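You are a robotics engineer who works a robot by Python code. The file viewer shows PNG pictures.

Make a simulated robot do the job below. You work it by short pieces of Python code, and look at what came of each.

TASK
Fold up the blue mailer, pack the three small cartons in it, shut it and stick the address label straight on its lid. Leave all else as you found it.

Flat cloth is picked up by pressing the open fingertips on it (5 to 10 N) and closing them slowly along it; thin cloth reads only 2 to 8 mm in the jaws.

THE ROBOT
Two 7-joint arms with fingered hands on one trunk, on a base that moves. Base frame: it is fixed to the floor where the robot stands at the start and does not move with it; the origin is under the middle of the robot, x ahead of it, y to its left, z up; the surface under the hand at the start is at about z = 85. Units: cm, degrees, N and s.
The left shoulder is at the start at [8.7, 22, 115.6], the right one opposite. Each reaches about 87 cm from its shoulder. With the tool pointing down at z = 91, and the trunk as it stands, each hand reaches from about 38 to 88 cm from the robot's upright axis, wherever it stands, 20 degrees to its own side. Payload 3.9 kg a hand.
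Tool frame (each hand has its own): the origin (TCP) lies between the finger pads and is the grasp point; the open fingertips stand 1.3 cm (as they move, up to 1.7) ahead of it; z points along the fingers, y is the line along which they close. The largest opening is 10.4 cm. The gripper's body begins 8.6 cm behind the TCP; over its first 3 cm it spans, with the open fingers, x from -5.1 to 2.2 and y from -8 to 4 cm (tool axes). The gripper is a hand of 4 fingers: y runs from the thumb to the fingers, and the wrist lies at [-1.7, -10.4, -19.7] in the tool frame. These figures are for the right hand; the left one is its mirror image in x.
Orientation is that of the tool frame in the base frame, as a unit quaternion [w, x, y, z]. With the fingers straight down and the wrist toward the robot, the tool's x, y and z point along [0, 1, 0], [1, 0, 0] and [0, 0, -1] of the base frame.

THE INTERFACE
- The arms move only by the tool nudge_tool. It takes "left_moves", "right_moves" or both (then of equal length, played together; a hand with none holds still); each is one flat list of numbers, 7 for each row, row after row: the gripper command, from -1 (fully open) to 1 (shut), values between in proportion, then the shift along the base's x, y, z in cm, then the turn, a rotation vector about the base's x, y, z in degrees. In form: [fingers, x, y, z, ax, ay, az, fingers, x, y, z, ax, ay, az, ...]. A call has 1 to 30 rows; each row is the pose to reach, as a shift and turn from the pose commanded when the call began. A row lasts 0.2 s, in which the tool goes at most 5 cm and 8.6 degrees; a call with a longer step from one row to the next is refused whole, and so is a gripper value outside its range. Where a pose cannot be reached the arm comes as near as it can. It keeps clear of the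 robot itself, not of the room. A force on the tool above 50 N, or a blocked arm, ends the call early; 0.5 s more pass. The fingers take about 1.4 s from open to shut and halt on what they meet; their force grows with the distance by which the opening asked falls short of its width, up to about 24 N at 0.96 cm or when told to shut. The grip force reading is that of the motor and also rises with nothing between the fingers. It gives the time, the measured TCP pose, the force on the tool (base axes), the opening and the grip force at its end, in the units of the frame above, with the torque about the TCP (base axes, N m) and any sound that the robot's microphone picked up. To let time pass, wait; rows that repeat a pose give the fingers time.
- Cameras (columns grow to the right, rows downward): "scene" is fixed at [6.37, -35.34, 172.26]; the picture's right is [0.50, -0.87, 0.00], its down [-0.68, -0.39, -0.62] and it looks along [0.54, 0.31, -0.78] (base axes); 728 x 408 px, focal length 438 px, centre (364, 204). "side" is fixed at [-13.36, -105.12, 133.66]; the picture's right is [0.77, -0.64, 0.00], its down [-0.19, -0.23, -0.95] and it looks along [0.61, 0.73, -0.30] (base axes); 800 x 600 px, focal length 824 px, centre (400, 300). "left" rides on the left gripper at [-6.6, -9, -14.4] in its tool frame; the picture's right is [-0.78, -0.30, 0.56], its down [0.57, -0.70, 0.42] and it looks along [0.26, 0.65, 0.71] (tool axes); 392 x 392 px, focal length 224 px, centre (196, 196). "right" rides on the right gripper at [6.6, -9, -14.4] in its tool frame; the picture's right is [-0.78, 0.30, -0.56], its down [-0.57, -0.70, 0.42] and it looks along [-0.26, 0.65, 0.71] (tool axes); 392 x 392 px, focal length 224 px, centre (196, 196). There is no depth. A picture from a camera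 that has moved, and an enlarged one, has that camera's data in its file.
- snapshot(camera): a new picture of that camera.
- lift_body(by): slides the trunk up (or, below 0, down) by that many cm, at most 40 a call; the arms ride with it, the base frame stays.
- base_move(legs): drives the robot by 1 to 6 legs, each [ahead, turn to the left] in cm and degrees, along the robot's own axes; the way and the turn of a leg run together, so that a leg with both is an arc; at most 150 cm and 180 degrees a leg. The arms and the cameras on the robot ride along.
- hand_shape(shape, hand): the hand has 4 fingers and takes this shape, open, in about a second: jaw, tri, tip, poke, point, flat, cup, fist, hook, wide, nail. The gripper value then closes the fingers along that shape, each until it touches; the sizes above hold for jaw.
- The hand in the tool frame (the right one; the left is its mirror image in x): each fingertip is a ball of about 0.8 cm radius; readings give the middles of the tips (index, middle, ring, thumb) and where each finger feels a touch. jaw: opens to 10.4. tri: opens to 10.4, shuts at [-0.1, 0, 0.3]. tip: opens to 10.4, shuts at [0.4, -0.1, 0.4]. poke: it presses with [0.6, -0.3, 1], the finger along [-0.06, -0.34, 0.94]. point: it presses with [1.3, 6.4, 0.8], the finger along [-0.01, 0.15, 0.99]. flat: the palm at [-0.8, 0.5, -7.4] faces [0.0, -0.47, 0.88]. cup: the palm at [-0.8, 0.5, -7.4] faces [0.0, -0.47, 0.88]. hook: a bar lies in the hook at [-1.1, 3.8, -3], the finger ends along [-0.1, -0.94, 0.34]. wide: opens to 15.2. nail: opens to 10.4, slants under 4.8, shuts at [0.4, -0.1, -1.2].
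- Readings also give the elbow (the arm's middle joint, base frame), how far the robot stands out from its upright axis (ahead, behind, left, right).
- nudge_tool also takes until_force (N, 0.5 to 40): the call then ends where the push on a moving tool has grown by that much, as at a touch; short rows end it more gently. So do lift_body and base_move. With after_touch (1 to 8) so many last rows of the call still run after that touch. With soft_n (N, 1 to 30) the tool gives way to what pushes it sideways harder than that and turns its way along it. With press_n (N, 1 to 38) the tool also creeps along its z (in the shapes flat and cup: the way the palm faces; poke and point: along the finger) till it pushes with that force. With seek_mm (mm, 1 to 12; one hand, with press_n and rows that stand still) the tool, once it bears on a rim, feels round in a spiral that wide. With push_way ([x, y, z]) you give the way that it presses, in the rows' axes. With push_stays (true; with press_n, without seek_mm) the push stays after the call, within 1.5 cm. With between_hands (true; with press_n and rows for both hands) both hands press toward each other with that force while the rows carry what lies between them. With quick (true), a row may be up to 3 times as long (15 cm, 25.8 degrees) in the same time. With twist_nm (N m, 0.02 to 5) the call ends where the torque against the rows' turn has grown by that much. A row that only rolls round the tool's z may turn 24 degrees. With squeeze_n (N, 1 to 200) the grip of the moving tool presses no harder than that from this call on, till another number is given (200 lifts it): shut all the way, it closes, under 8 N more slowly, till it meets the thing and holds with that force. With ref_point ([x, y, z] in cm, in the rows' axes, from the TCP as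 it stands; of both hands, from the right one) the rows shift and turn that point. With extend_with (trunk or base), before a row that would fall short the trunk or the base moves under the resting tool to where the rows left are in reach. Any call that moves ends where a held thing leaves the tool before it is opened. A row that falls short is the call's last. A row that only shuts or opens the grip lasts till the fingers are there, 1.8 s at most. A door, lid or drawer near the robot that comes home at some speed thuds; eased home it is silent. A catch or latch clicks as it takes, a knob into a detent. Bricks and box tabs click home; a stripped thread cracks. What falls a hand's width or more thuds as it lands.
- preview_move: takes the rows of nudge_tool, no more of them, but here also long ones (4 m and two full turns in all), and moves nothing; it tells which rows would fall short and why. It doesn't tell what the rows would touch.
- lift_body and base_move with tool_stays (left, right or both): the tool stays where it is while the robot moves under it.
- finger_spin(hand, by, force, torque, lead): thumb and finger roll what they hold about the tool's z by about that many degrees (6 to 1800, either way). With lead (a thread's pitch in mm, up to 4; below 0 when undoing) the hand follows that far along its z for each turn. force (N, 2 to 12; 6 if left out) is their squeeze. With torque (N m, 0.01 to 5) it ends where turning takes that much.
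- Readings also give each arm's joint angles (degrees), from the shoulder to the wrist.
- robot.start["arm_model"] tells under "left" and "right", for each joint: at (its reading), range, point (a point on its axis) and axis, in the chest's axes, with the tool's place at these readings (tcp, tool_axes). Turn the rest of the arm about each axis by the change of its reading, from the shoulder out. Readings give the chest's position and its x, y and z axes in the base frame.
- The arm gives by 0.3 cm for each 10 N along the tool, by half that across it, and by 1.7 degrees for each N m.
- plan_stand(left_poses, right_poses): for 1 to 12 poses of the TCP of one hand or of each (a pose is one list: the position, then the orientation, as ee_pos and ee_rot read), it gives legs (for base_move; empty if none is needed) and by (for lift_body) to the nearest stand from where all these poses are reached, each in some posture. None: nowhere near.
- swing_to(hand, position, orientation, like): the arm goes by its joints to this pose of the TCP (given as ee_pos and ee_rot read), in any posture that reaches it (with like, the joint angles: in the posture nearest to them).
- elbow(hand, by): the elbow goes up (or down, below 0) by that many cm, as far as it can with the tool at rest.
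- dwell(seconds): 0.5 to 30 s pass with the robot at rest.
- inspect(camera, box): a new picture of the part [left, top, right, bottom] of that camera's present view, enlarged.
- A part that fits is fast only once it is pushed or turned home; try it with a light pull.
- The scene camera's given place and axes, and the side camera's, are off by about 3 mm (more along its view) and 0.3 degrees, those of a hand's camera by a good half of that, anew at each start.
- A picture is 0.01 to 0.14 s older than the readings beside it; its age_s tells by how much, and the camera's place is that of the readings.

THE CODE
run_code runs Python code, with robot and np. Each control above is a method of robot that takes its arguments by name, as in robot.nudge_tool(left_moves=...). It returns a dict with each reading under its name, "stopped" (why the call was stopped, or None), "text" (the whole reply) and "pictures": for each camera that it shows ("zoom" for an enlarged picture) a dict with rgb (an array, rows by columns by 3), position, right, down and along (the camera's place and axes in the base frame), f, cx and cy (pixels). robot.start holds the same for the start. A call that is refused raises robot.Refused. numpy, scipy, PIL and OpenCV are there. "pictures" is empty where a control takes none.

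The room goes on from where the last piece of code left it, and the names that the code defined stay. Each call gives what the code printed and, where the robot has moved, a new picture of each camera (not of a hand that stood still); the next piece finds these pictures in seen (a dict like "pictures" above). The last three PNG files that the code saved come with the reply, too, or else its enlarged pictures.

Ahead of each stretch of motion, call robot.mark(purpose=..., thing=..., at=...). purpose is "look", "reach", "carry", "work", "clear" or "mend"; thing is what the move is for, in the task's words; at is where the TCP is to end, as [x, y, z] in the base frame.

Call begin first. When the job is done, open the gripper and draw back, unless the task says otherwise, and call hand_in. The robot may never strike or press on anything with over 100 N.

Request:
begin()

```text
The code runs in /workdir/runs/start0.
clock: 0.0
left_ee_pos: [57.27, 19.85, 112.23]
left_ee_rot: [0.0, 0.707, 0.707, 0.0]
left_contact_force: [0.0, 0.9, 1.0]
left_ft_torque: [-0.03, -0.01, 0.07]
left_width: 10.37
left_grip_force: 0.1
left_shape: jaw
left_fingertips: [[-1.18, 5.85, 0.34], [1.08, 6.0, 0.5], [3.51, 5.98, 0.02], [-0.03, -5.98, 0.13]]
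left_joint angles: [54.9, 60.3, -23.7, 119.9, 60.4, -101.4, 52.9]
left_elbow: [28.26, 43.13, 111.31]
right_ee_pos: [54.69, -18.06, 115.58]
right_ee_rot: [0.0, 0.707, 0.707, -0.001]
right_contact_force: [-0.6, -1.2, -0.9]
right_ft_torque: [0.02, -0.03, 0.05]
right_width: 10.38
right_grip_force: 0.0
right_shape: jaw
right_fingertips: [[1.15, 5.86, 0.25], [-1.15, 5.97, 0.35], [-3.51, 5.95, -0.01], [0.03, -6.0, 0.12]]
right_joint angles: [68.7, 69.6, -28.0, 102.5, -107.8, 97.1, -139.6]
right_elbow: [26.9, -44.24, 118.29]
trunk travel left (down, up): [-60.0, 34.0]
robot x, y, heading: [0.07, 0.12, 0.0]
stands out: [65.0, 23.5, 51.0, 52.1]
chest position: [0.05, 0.01, 114.66]
chest axes: [[1.0, 0.0, -0.0002], [0.0, 1.0, 0.0], [0.0002, 0.0, 1.0]]
at 0 s; pictures: scene, right, left, side
```

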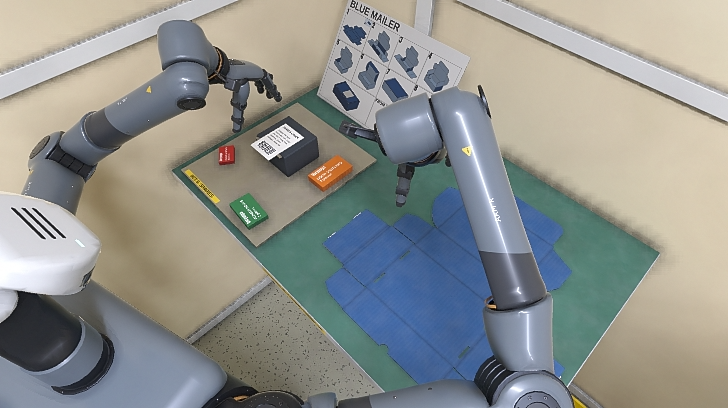

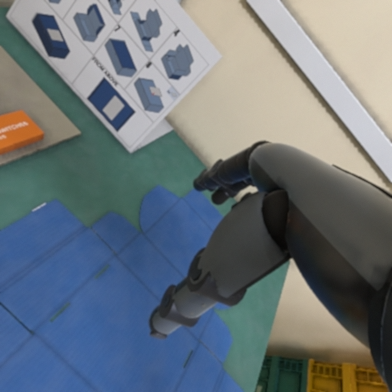

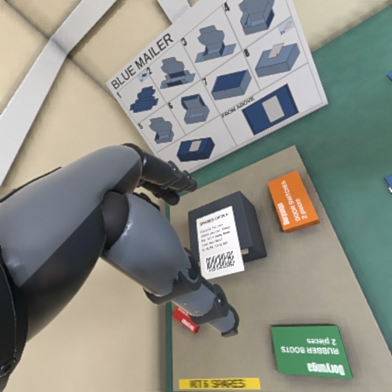

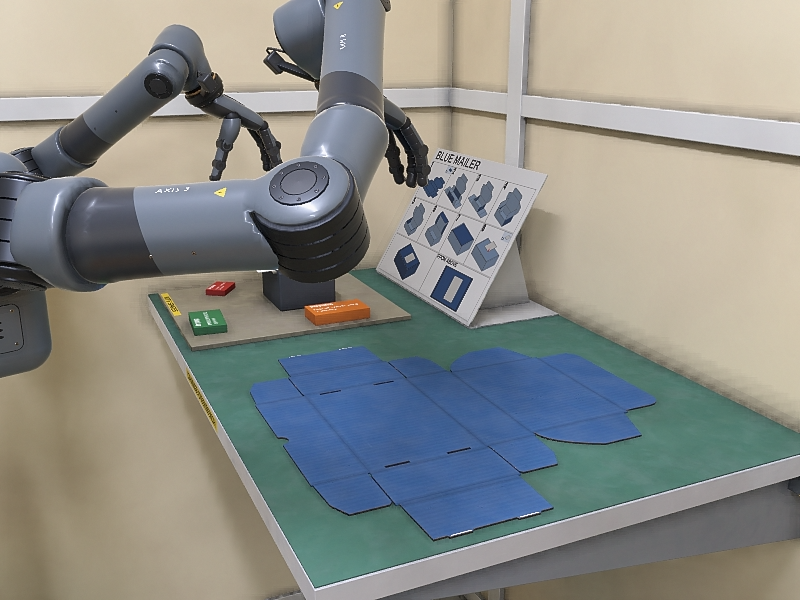

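```python
print(robot.start.keys())
print(robot.start['arm_model'])
from PIL import Image
r=robot.inspect(camera='left', box=[100,0,335,200])
Image.fromarray(r['pictures']['zoom']['rgb']).save('a.png')
print(r['pictures']['zoom']['rgb'].shape)
r=robot.inspect(camera='scene', box=[315,0,475,130])
Image.fromarray(r['pictures']['zoom']['rgb']).save('b.png')
r=robot.inspect(camera='side', box=[370,140,560,335])
Image.fromarray(r['pictures']['zoom']['rgb']).save('c.png')
print(r['text'])
```

```text
dict_keys(['stopped', 'text', 'clock', 'left_ee_pos', 'left_ee_rot', 'left_contact_force', 'left_ft_torque', 'left_width', 'left_grip_force', 'left_shape', 'left_fingertips', 'left_joint angles', 'left_elbow', 'right_ee_pos', 'right_ee_rot', 'right_contact_force', 'right_ft_torque', 'right_width', 'right_grip_force', 'right_shape', 'right_fingertips', 'right_joint angles', 'right_elbow', 'trunk travel left (down, up)', 'robot x, y, heading', 'stands out', 'chest position', 'chest axes', 'pictures', 'arm_model'])
{'left': {'at': [54.88, 60.29, -23.66, 119.89, 60.38, -101.4, 52.86], 'range': [[-66.0, 170.0], [-23.0, 147.0], [-147.0, 147.0], [2.0, 144.0], [-164.0, 164.0], [-115.0, 115.0], [-172.0, 172.0]], 'point': [[6.98, 15.35, 0.01], [8.66, 22.05, 0.84], [13.84, 28.79, -0.89], [28.17, 43.16, -3.5], [34.68, 35.97, 2.31], [46.8, 21.58, 17.18], [50.11, 21.58, 12.79]], 'axis': [[0.0001, -0.9553, -0.2955], [0.5752, -0.2417, 0.7815], [-0.5972, -0.7769, 0.1993], [0.2812, -0.4355, -0.8552], [-0.3537, 0.7813, -0.5142], [-0.6365, -0.6039, -0.4797], [-0.6019, 0.0001, 0.7985]], 'slides': [False, False, False, False, False, False, False], 'tcp': [57.24, 19.9, -2.47], 'tool_axes': [[0.0, 1.0, -0.0002], [1.0, 0.0, 0.0002], [0.0002, -0.0002, -1.0]]}, 'right': {'at': [68.68, 69.63, -28.02, 102.49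, -107.82, 97.08, -139.6], 'range': [[-66.0, 170.0], [-23.0, 147.0], [-147.0, 147.0], [2.0, 144.0], [-164.0, 164.0], [-115.0, 115.0], [-172.0, 172.0]], 'point': [[6.98, -15.35, 0.01], [8.89, -21.92, 1.26], [13.82, -29.06, 1.45], [27.3, -44.29, 3.62], [35.15, -39.36, 10.09], [44.23, -19.77, 20.51], [47.54, -19.76, 16.12]], 'axis': [[-0.0001, -0.9553, 0.2955], [-0.3634, -0.2753, -0.89], [0.5679, -0.8228, 0.0226], [-0.4813, -0.3096, 0.8201], [0.5291, 0.6433, 0.5534], [-0.5181, 0.7614, -0.3897], [0.6017, 0.0006, -0.7987]], 'slides': [False, False, False, False, False, False, False], 'tcp': [54.67, -18.07, 0.86], 'tool_axes': [[-0.0005, 1.0, 0.0004], [1.0, 0.0005, -0.0001], [-0.0001, 0.0004, -1.0]]}}
(392, 392, 3)
3.08 times; it has an f, cx and cy of its own
at 0 s; pictures: a.png, b.png, c.png
```

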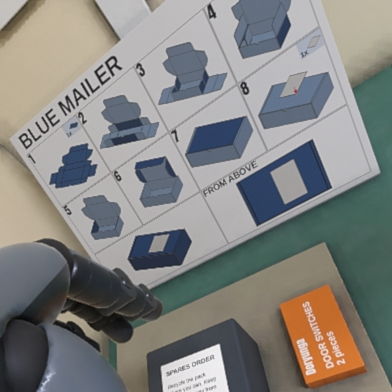

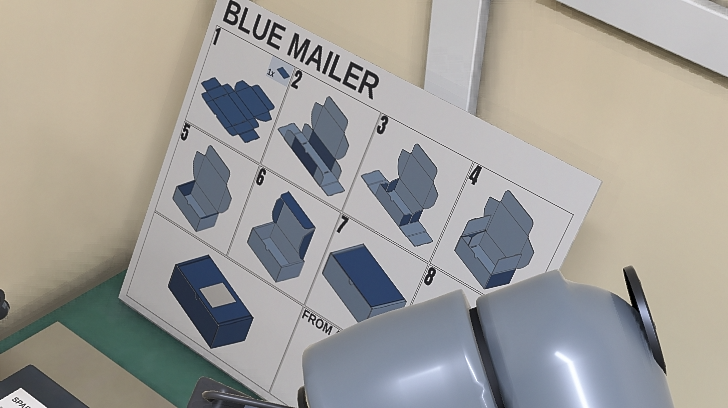

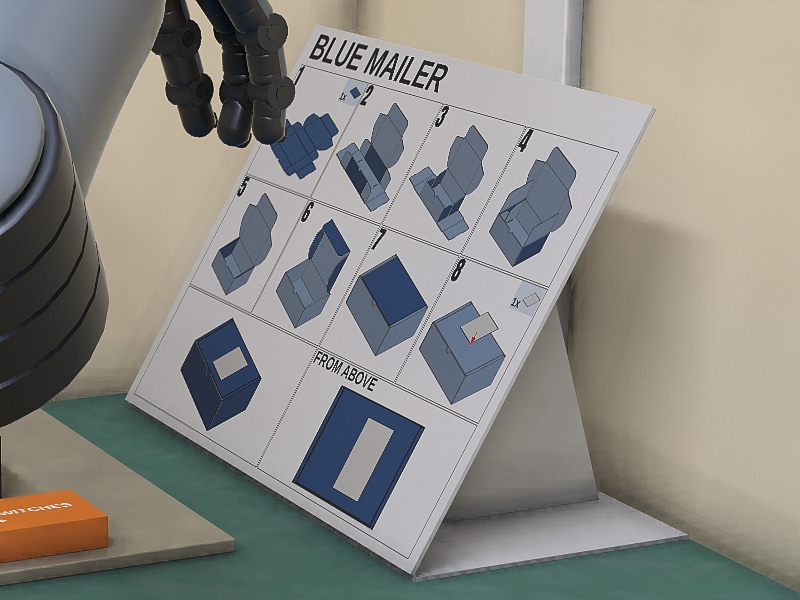

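```python
import cv2
def insp(cam,box,name=None,scale=1):
    r=robot.inspect(camera=cam, box=box)
    p=r['pictures']['zoom']
    if name:
        im=Image.fromarray(p['rgb'])
        if scale!=1: im=im.resize((int(im.width*scale),int(im.height*scale)),Image.LANCZOS)
        im.save(name)
    return p
p=insp('scene',[345,10,425,70],'a.png',1.8)
p=insp('scene',[330,35,410,95],'b.png',1.8)
p=insp('side',[410,160,530,250],'c.png',1.7)
print({k:v for k,v in p.items() if k!='rgb'})
```

```text
{'position': array([ -13.36, -105.12,  133.66]), 'right': array([ 0.7666, -0.6421,  0.    ]), 'down': array([-0.1929, -0.2303, -0.9538]), 'along': array([ 0.6124,  0.7312, -0.3004]), 'f': 5495.0, 'cx': -66.7, 'cy': 933.3, 'age_s': 0.135}
at 0 s; pictures: a.png, b.png, c.png
```

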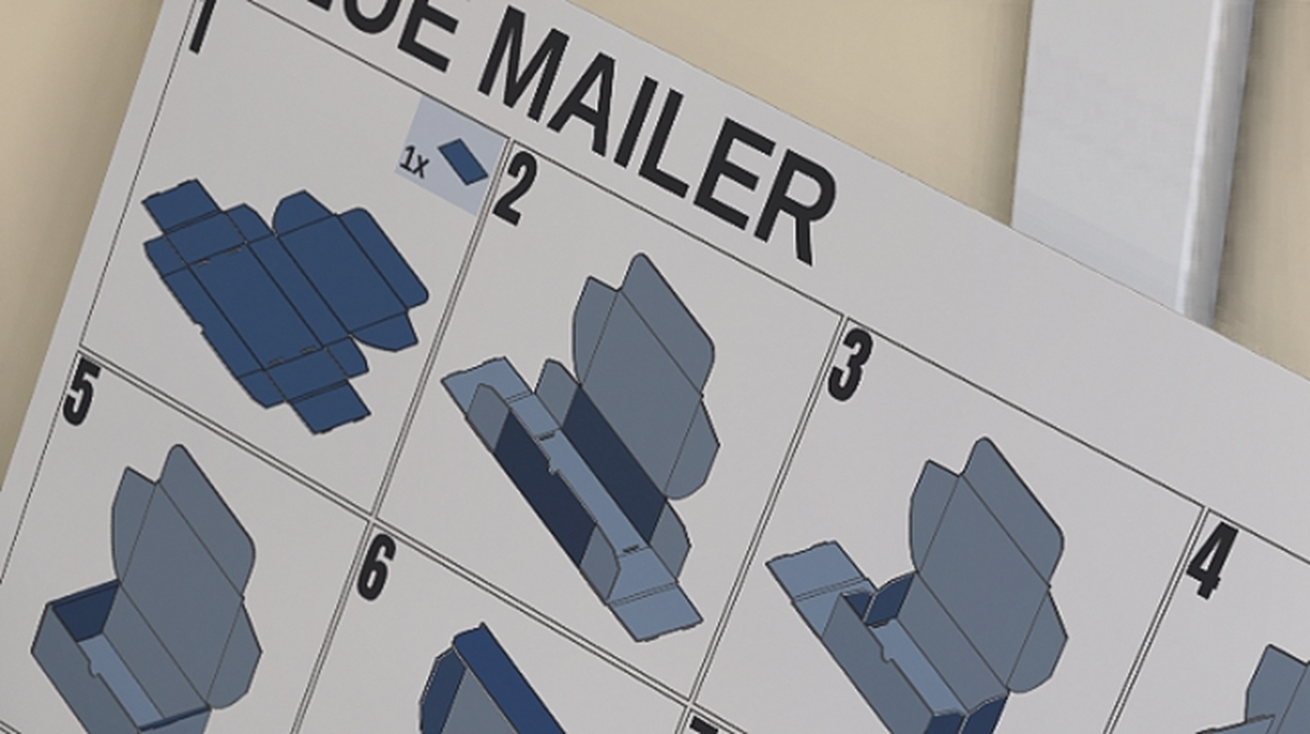

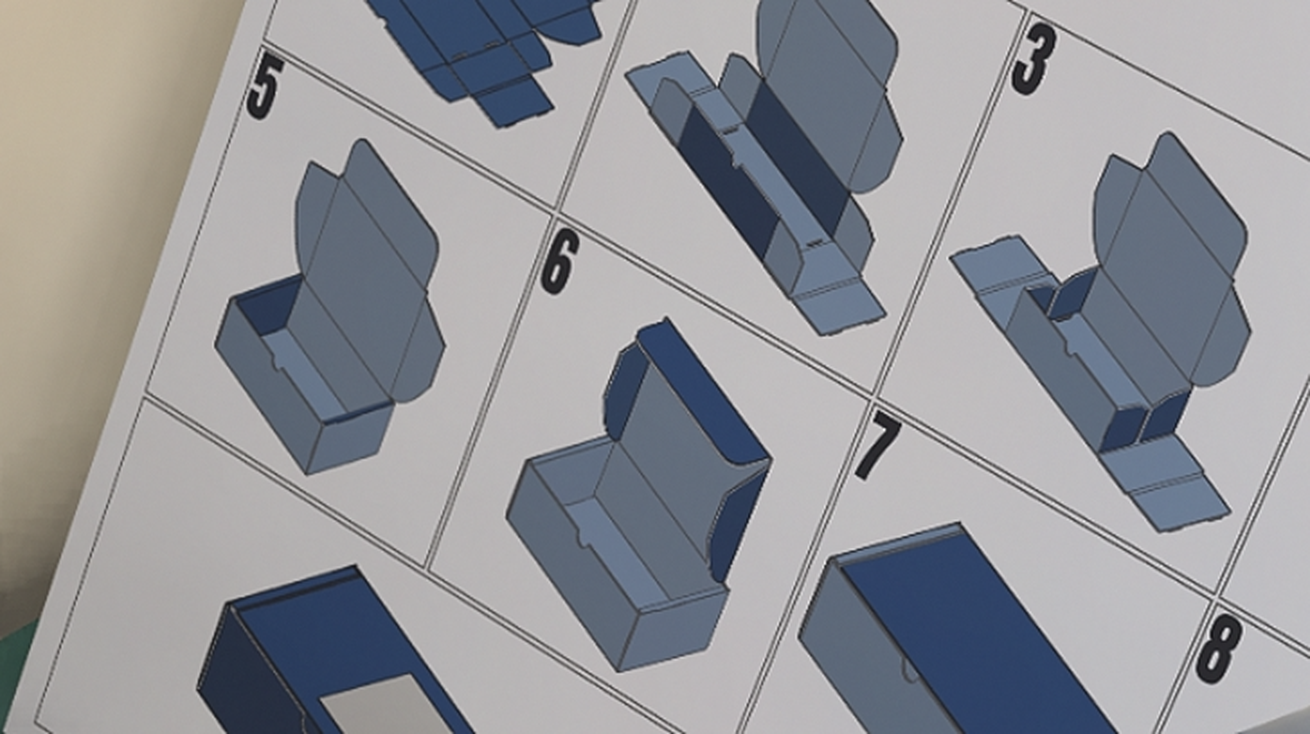

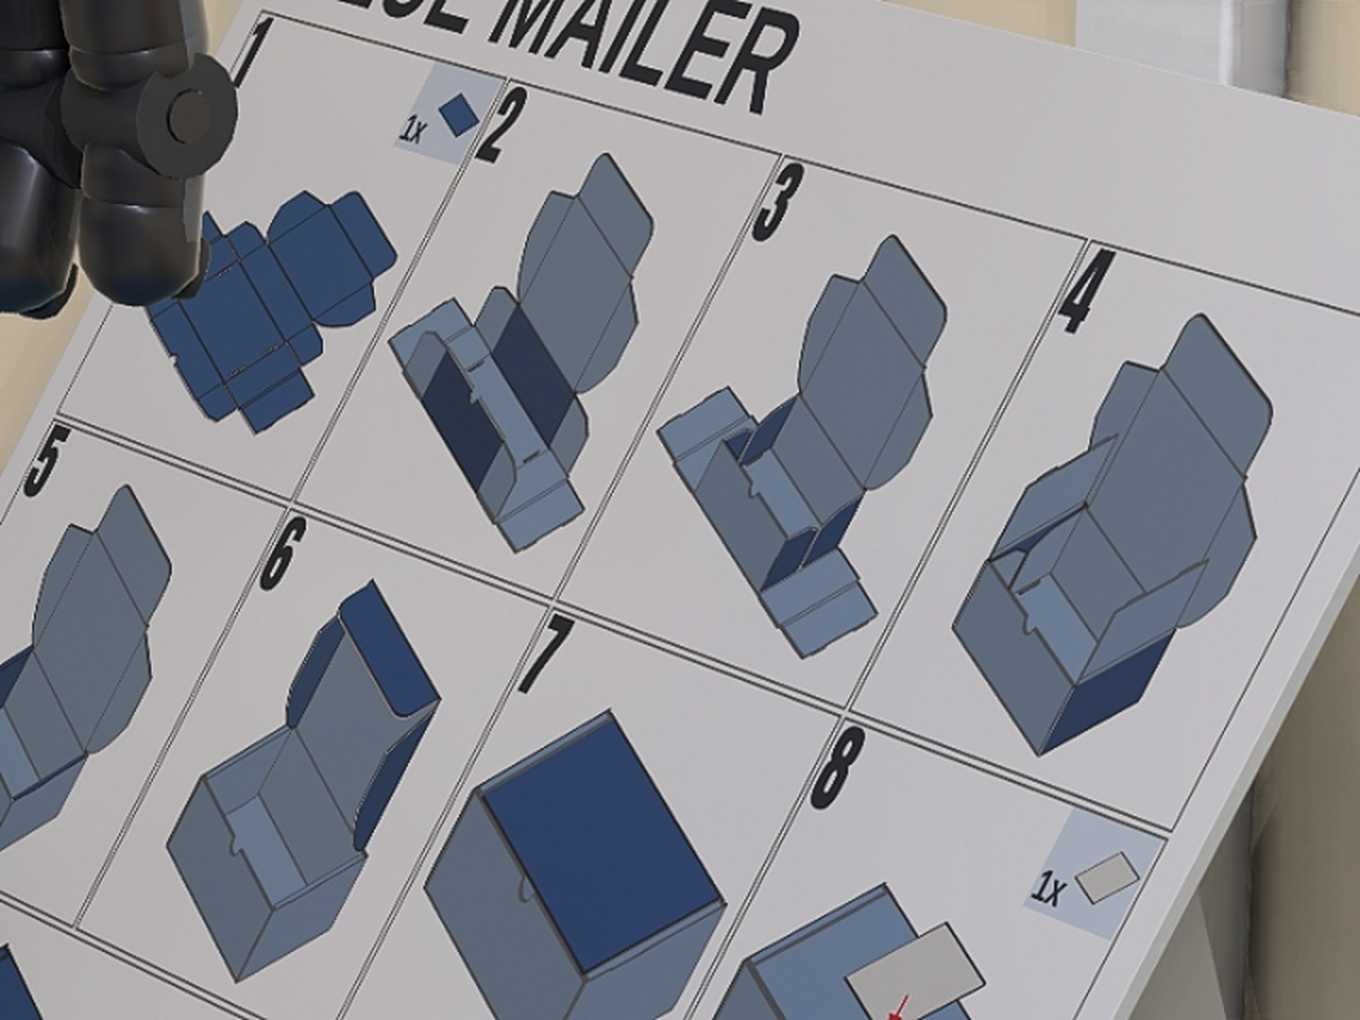

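```python
S=robot.start['pictures']
def proj(p,P):
    P=np.asarray(P,float); d=P-p['position']
    z=d@p['along']
    return np.stack([p['cx']+p['f']*(d@p['right'])/z, p['cy']+p['f']*(d@p['down'])/z],-1)
def ray(p,u,v):
    d=p['along']+p['right']*(u-p['cx'])/p['f']+p['down']*(v-p['cy'])/p['f']
    return d/np.linalg.norm(d)
def onz(p,u,v,z):
    d=ray(p,u,v); t=(z-p['position'][2])/d[2]
    return p['position']+t*d
def tri(obs):
    A=np.zeros((3,3));b=np.zeros(3)
    for p,u,v in obs:
        d=ray(p,u,v);M=np.eye(3)-np.outer(d,d);A+=M;b+=M@p['position']
    X=np.linalg.solve(A,b)
    return X,[float(np.linalg.norm(np.cross(X-p['position'],ray(p,u,v)))) for p,u,v in obs]
def ortho(p,z,x0,x1,y0,y1,s=15,grid=True):
    # picture: up = +x, left = +y
    W=int((y1-y0)*s);H=int((x1-x0)*s)
    yy=y1-(np.arange(W)+.5)/s; xx=x1-(np.arange(H)+.5)/s
    Y,X=np.meshgrid(yy,xx)
    uv=proj(p,np.stack([X,Y,np.full_like(X,z)],-1)).astype(np.float32)
    im=cv2.remap(np.ascontiguousarray(p['rgb']),uv[...,0]-.5,uv[...,1]-.5,cv2.INTER_CUBIC)
    if grid:
        im=im.copy()
        for x in range(int(np.ceil(x0/5))*5,int(x1)+1,5):
            r=int((x1-x)*s); cv2.putText(im,str(x),(0,r+4),0,0.45,(255,255,0),1)
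            for y in range(int(np.ceil(y0/5))*5,int(y1)+1,5):
                c=int((y1-y)*s); cv2.drawMarker(im,(c,r),(255,255,0),0,5,1)
        for y in range(int(np.ceil(y0/5))*5,int(y1)+1,5):
            c=int((y1-y)*s); cv2.putText(im,str(y),(c-10,H-4),0,0.45,(255,255,0),1)
    return im
def save(im,name): Image.fromarray(im).save(name)
ps=insp('side',[230,310,690,570],'c.png',1.6)
pc=insp('scene',[300,170,600,400])
print(ps['rgb'].shape,pc['rgb'].shape)
save(ortho(ps,85.2,30,100,-52,20,14),'a.png')
save(ortho(pc,85.2,30,100,-52,20,14),'b.png')
```

```text
(600, 800, 3) (408, 728, 3)
at 0 s; pictures: c.png, a.png, b.png
```

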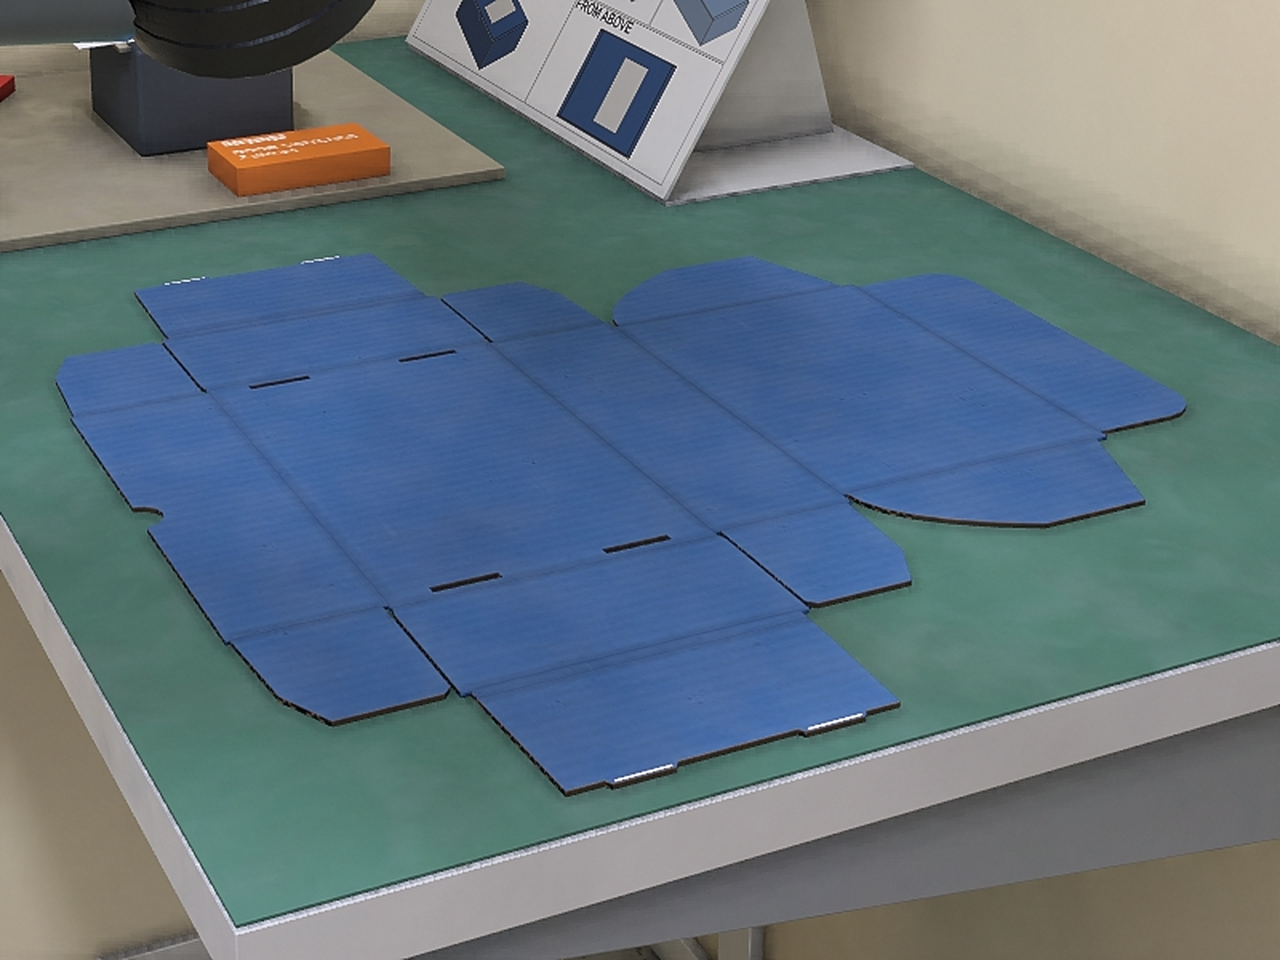

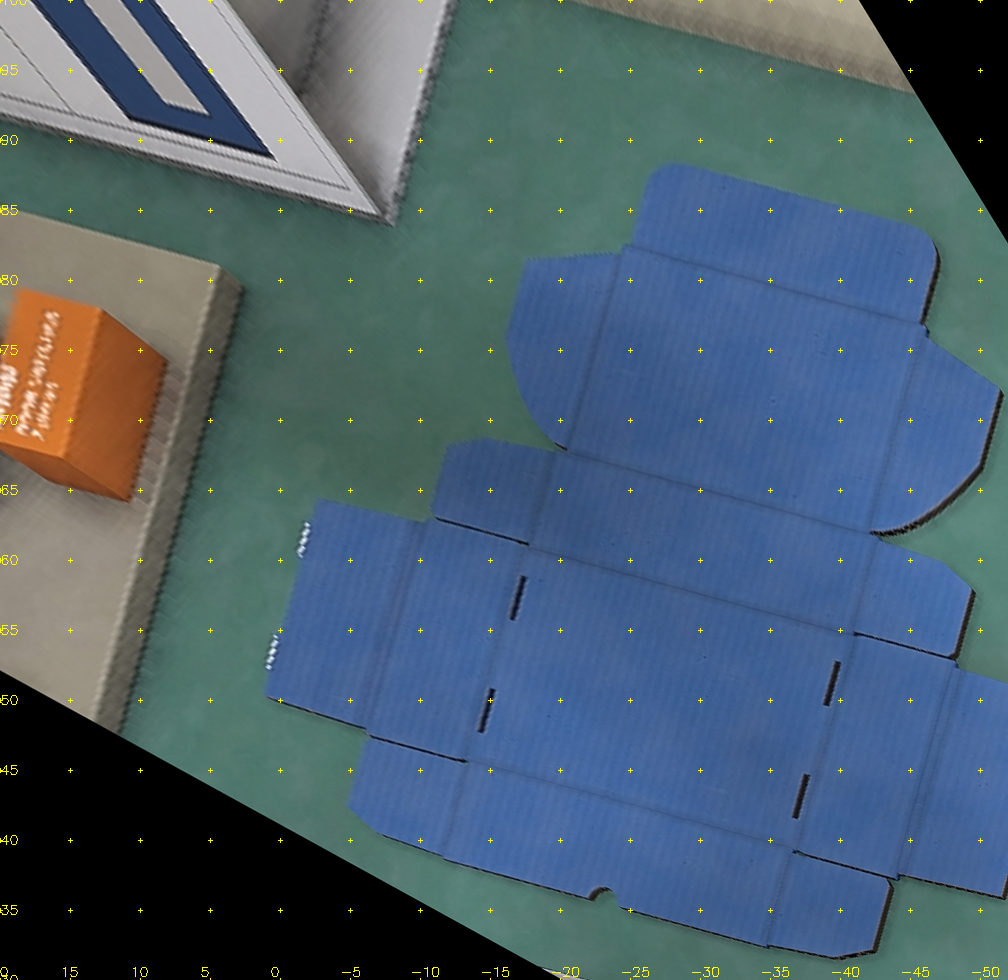

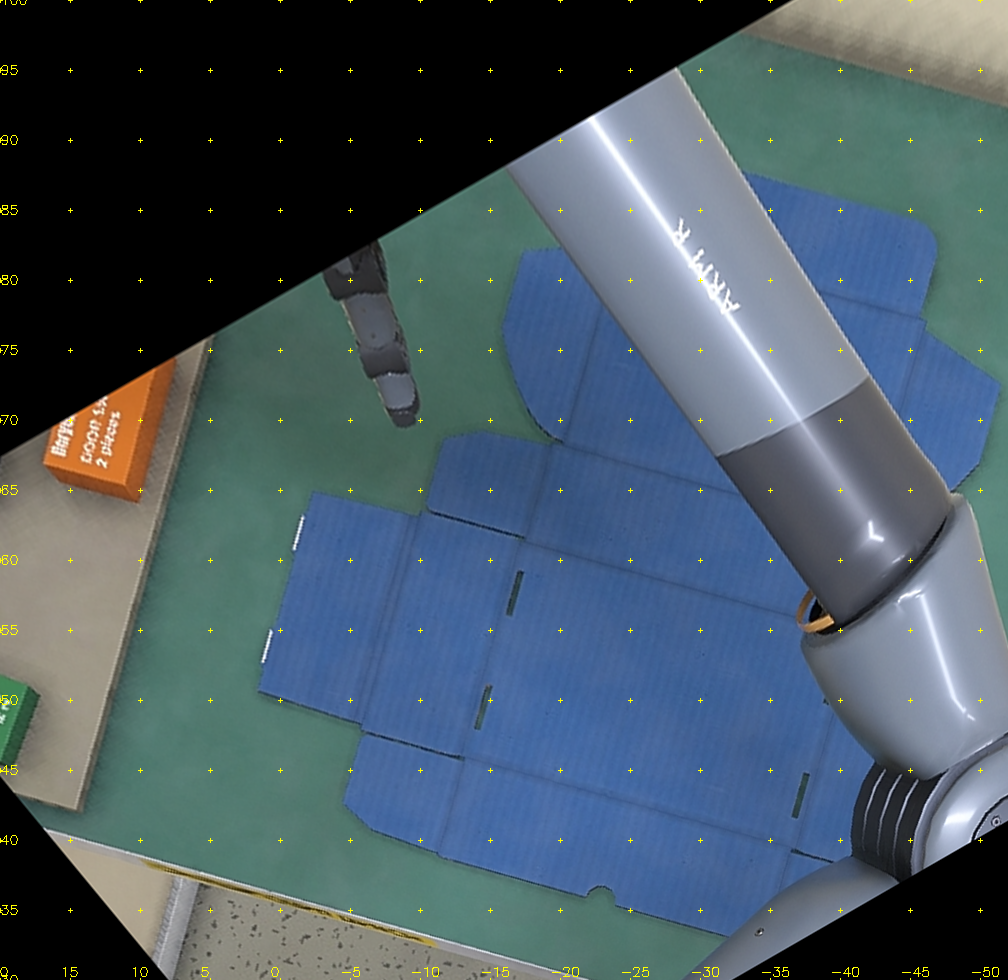

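```python
def tiles(cam,box,nx,ny):
    out=[]
    l,t,r,b=box
    w=(r-l)/nx;h=(b-t)/ny
    for i in range(nx):
        for j in range(ny):
            bb=[max(0,int(l+i*w-3)),max(0,int(t+j*h-3)),int(min(r,l+(i+1)*w+3)),int(min(b,t+(j+1)*h+3))]
            out.append(insp(cam,bb))
    return out
def frame(c,th):
    a=np.radians(th)
    return np.array([c[0],c[1],0.]),np.array([np.cos(a),np.sin(a),0]),np.array([-np.sin(a),np.cos(a),0])
def ortho2(ps,z,c,th,u0,u1,v0,v1,s=20,step=2,grid=True):
    O,U,V=frame(c,th)
    W=int((v1-v0)*s);H=int((u1-u0)*s)
    vv=v1-(np.arange(W)+.5)/s; uu=u1-(np.arange(H)+.5)/s
    Vv,Uu=np.meshgrid(vv,uu)
    P=O+Uu[...,None]*U+Vv[...,None]*V+np.array([0,0,z])
    im=np.zeros((H,W,3),np.uint8);best=np.zeros((H,W))
    if isinstance(ps,dict): ps=[ps]
    for p in ps:
        uv=proj(p,P).astype(np.float32)
        h,w=p['rgb'].shape[:2]
        m=np.minimum(np.minimum(uv[...,0],w-uv[...,0]),np.minimum(uv[...,1],h-uv[...,1]))
        m[((P-p['position'])@p['along'])<0]=-1
        t=cv2.remap(np.ascontiguousarray(p['rgb']),uv[...,0]-.5,uv[...,1]-.5,cv2.INTER_CUBIC)
        k=m>best
        im[k]=t[k];best[k]=m[k]
    if grid:
        for u in range(int(np.ceil(u0/step))*step,int(u1)+1,step):
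            r=int((u1-u)*s); cv2.putText(im,str(u),(0,r+4),0,0.4,(255,255,0),1)
            for v in range(int(np.ceil(v0/step))*step,int(v1)+1,step):
                cc=int((v1-v)*s); cv2.drawMarker(im,(cc,r),(255,255,0),0,3,1)
        for v in range(int(np.ceil(v0/step))*step,int(v1)+1,step):
            cc=int((v1-v)*s); cv2.putText(im,str(v),(cc-8,H-4),0,0.4,(255,255,0),1)
    return im
Tside=tiles('side',[230,330,690,560],4,3)
Tsc=tiles('scene',[300,170,600,408],3,4)
C0=(50.3,-26.9);TH0=-15.5
save(ortho2(Tside,85.3,C0,TH0,-20,40,-30,30,22),'a.png')
save(ortho2(Tsc,85.3,C0,TH0,-20,40,-30,30,22),'b.png')
```

```text
at 0 s; pictures: a.png, b.png
```

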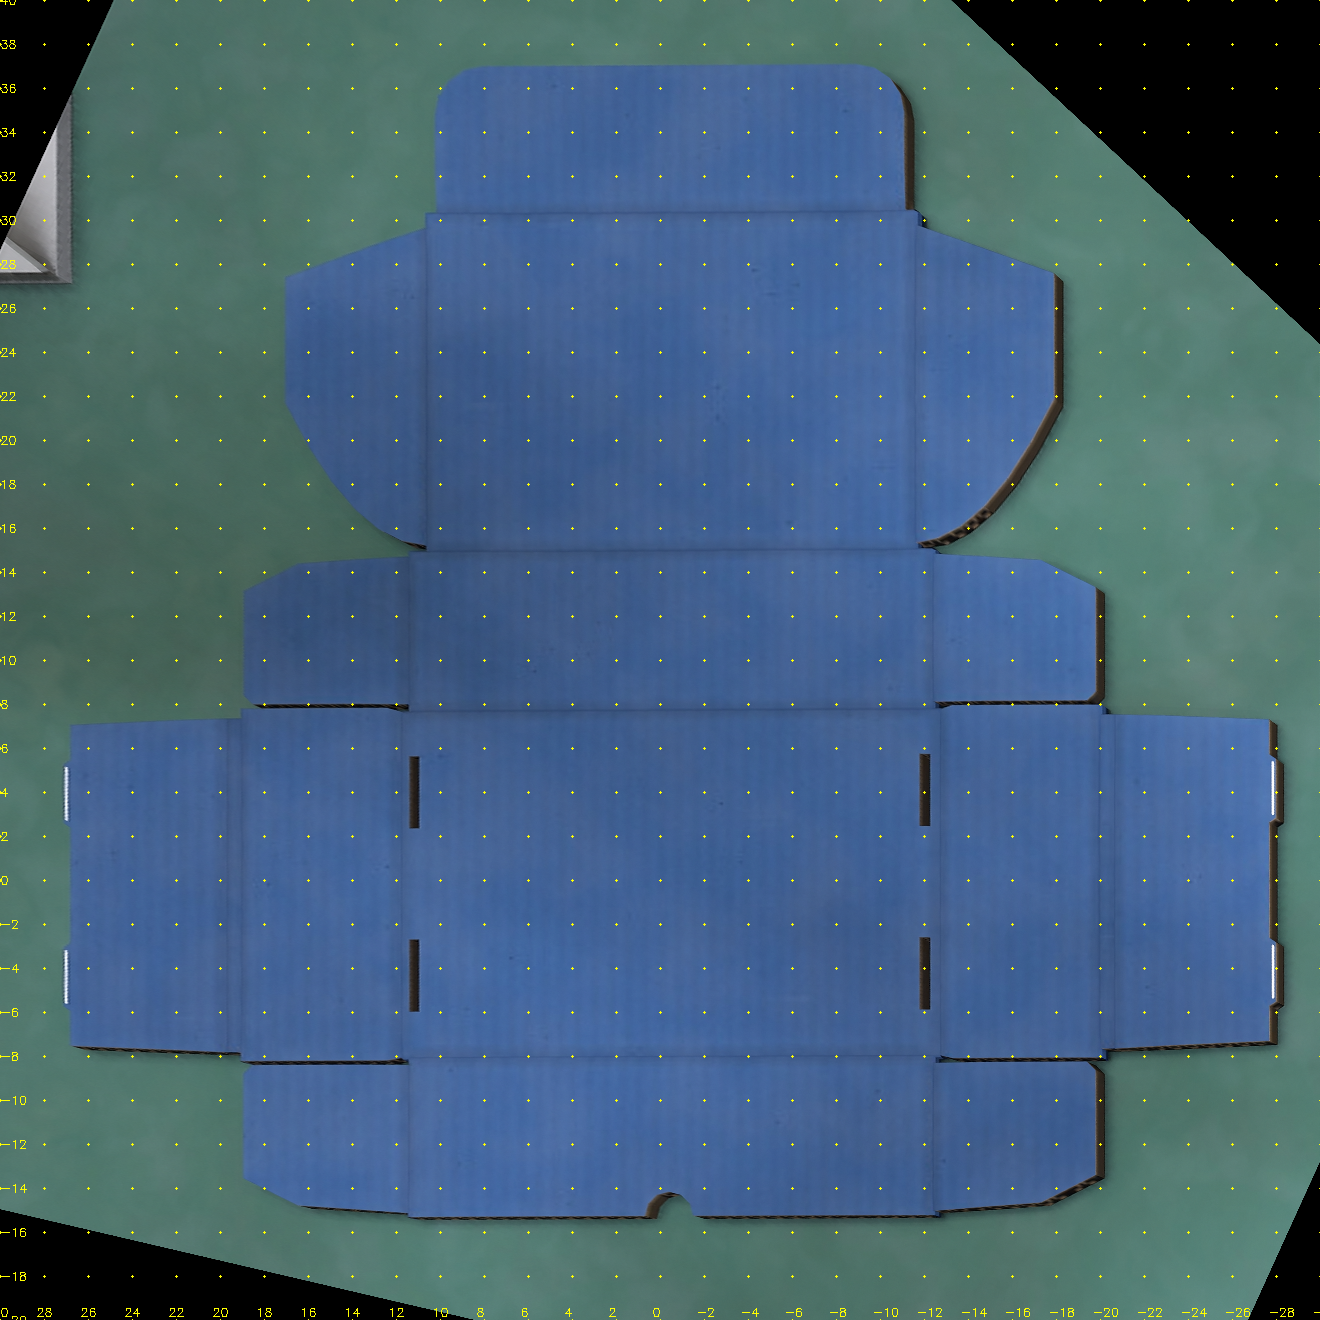

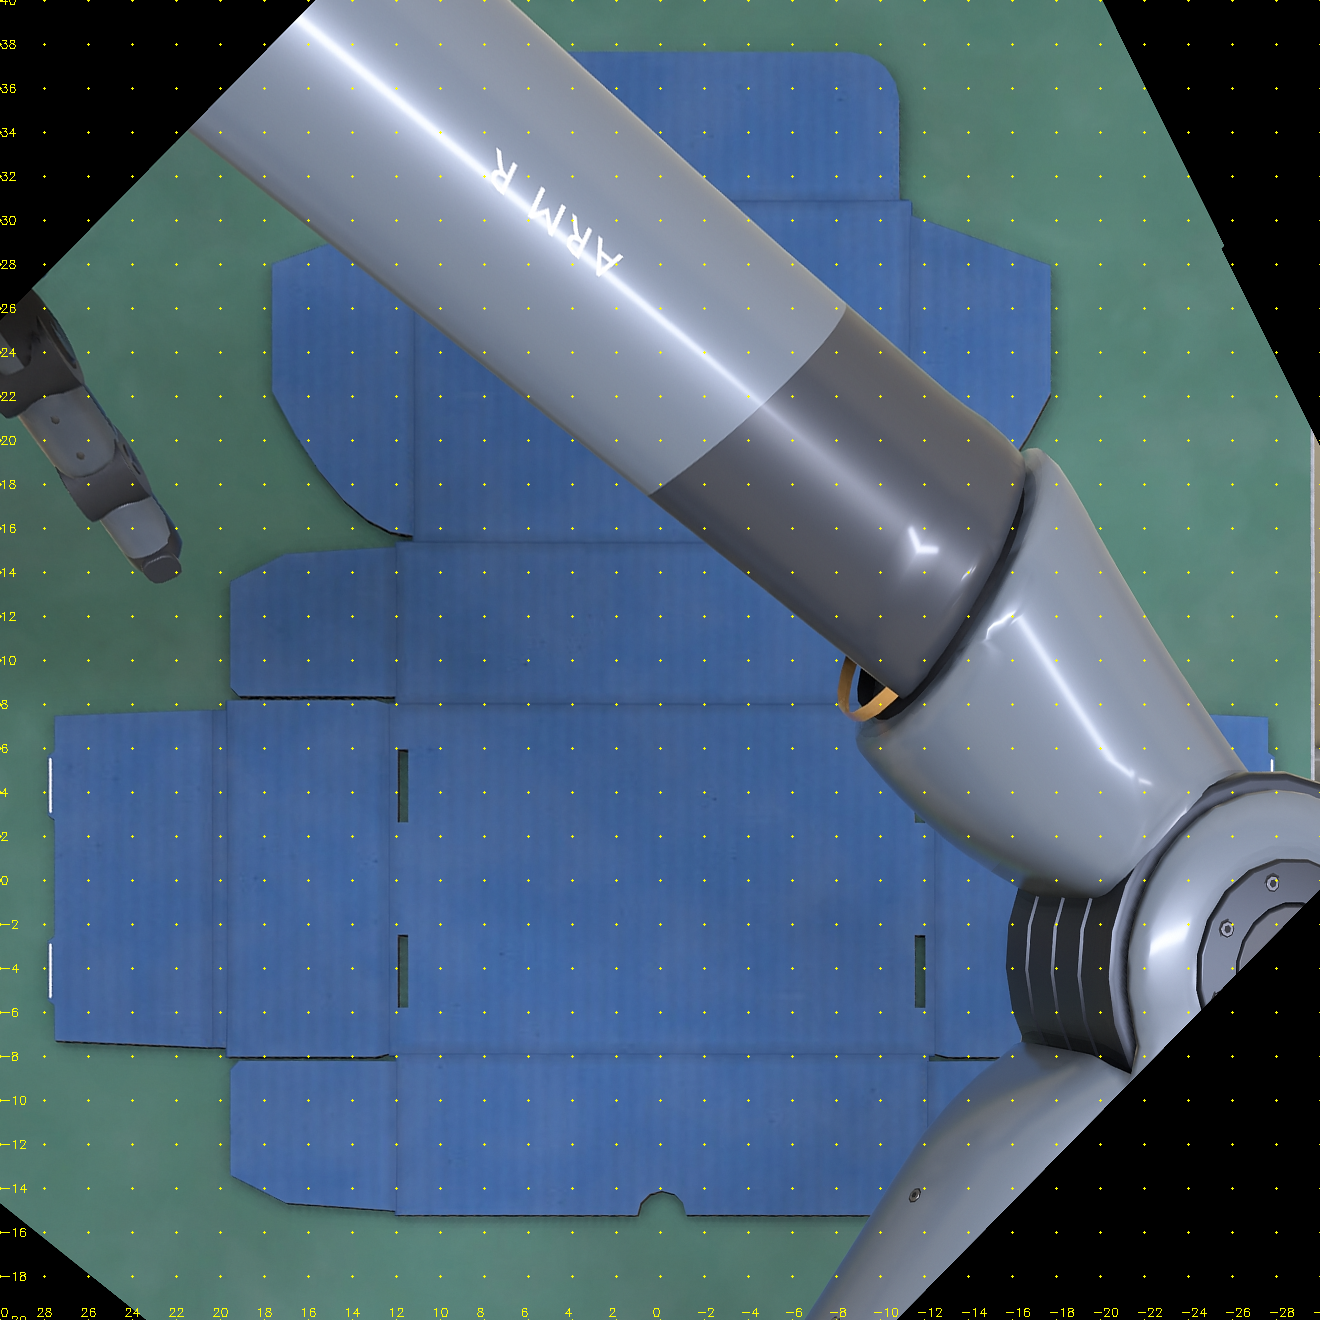

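```python
p1=insp('scene',[200,105,360,235],'a.png',1.8)
p2=insp('left',[160,160,360,392],'b.png',2.5)
p3=insp('side',[170,250,390,345],'c.png',1.7)
```

```text
at 0 s; pictures: a.png, b.png, c.png
```

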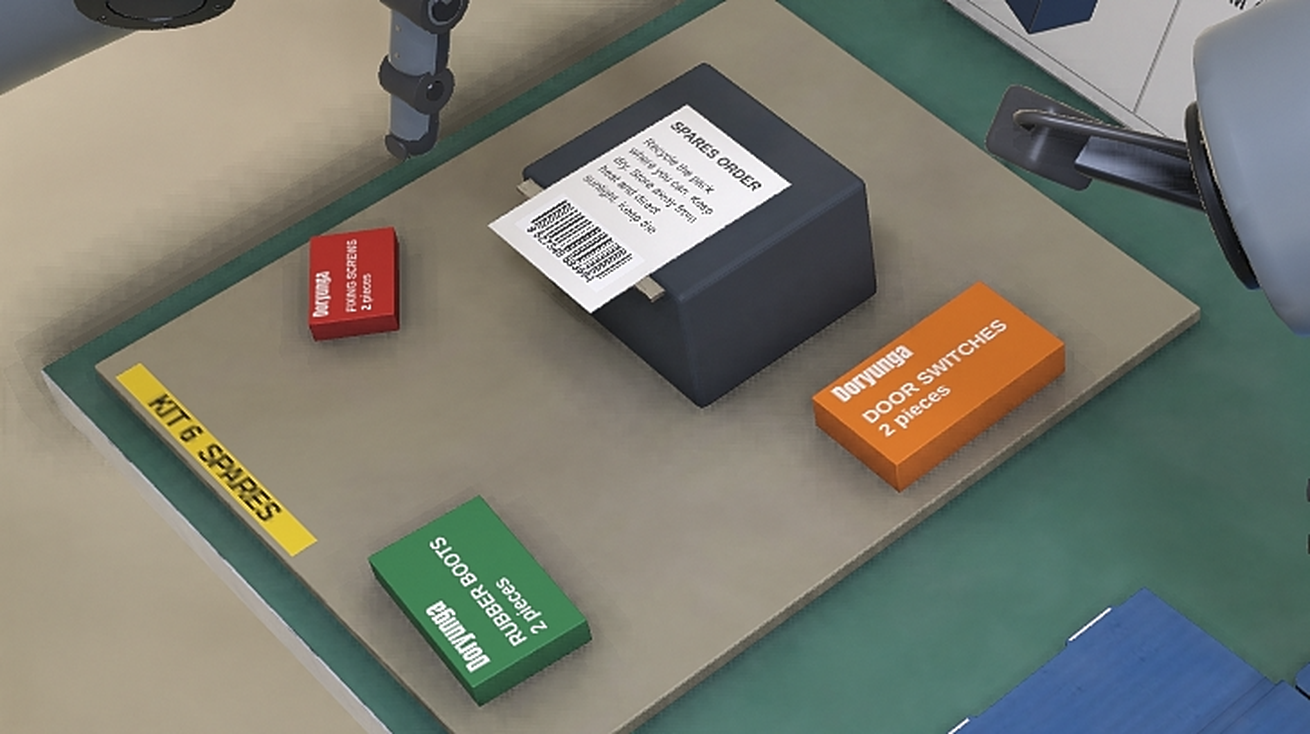

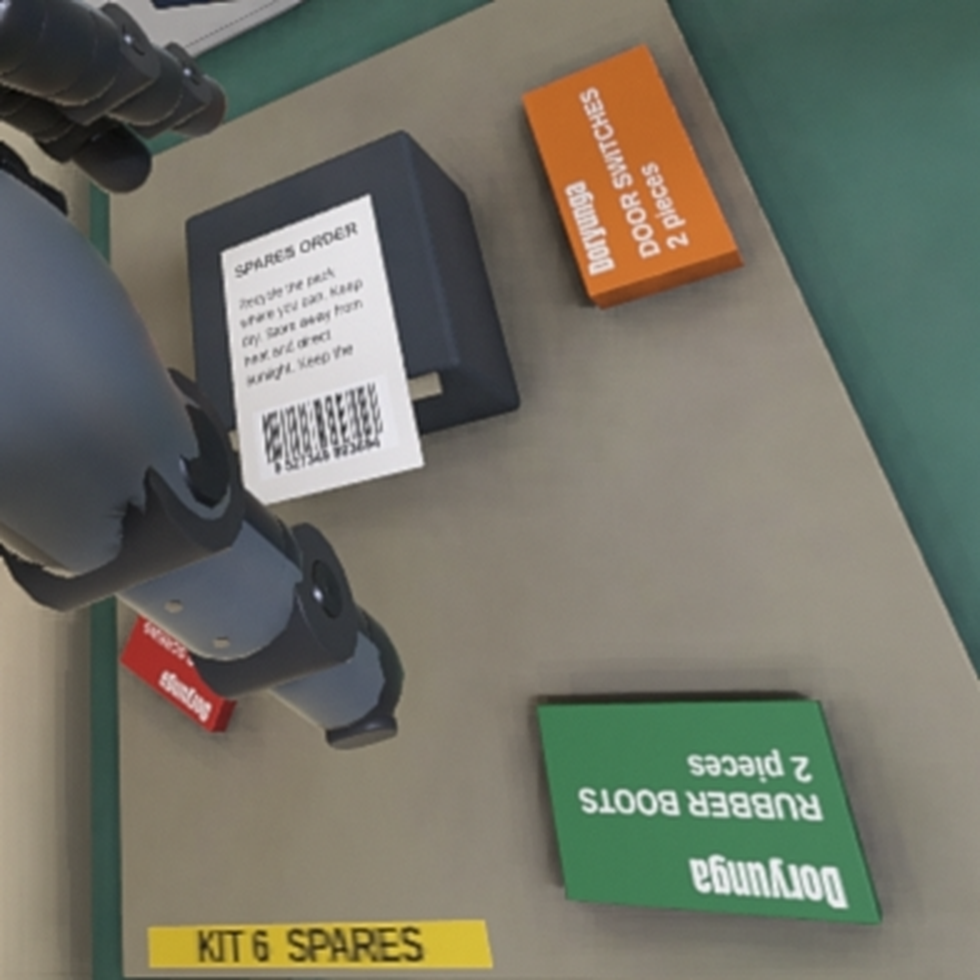

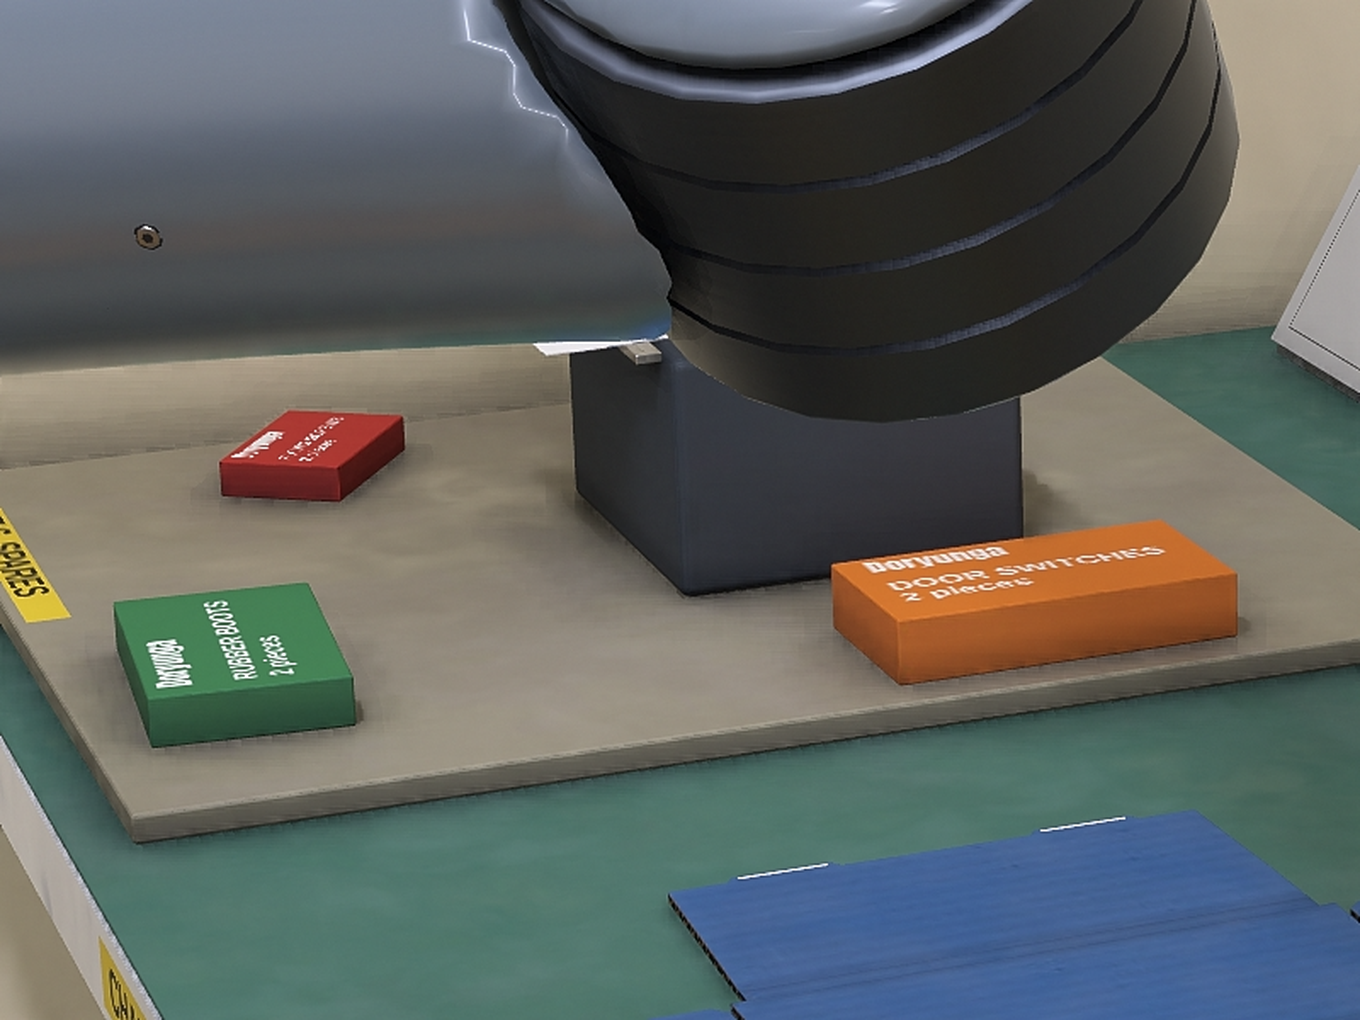

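```python
p4=insp('left',[185,195,275,285],'a.png',2.5)
p5=insp('left',[225,40,335,150],'b.png',2.5)
p6=insp('scene',[240,112,325,180],'c.png',1.8)
```

```text
at 0 s; pictures: a.png, b.png, c.png
```

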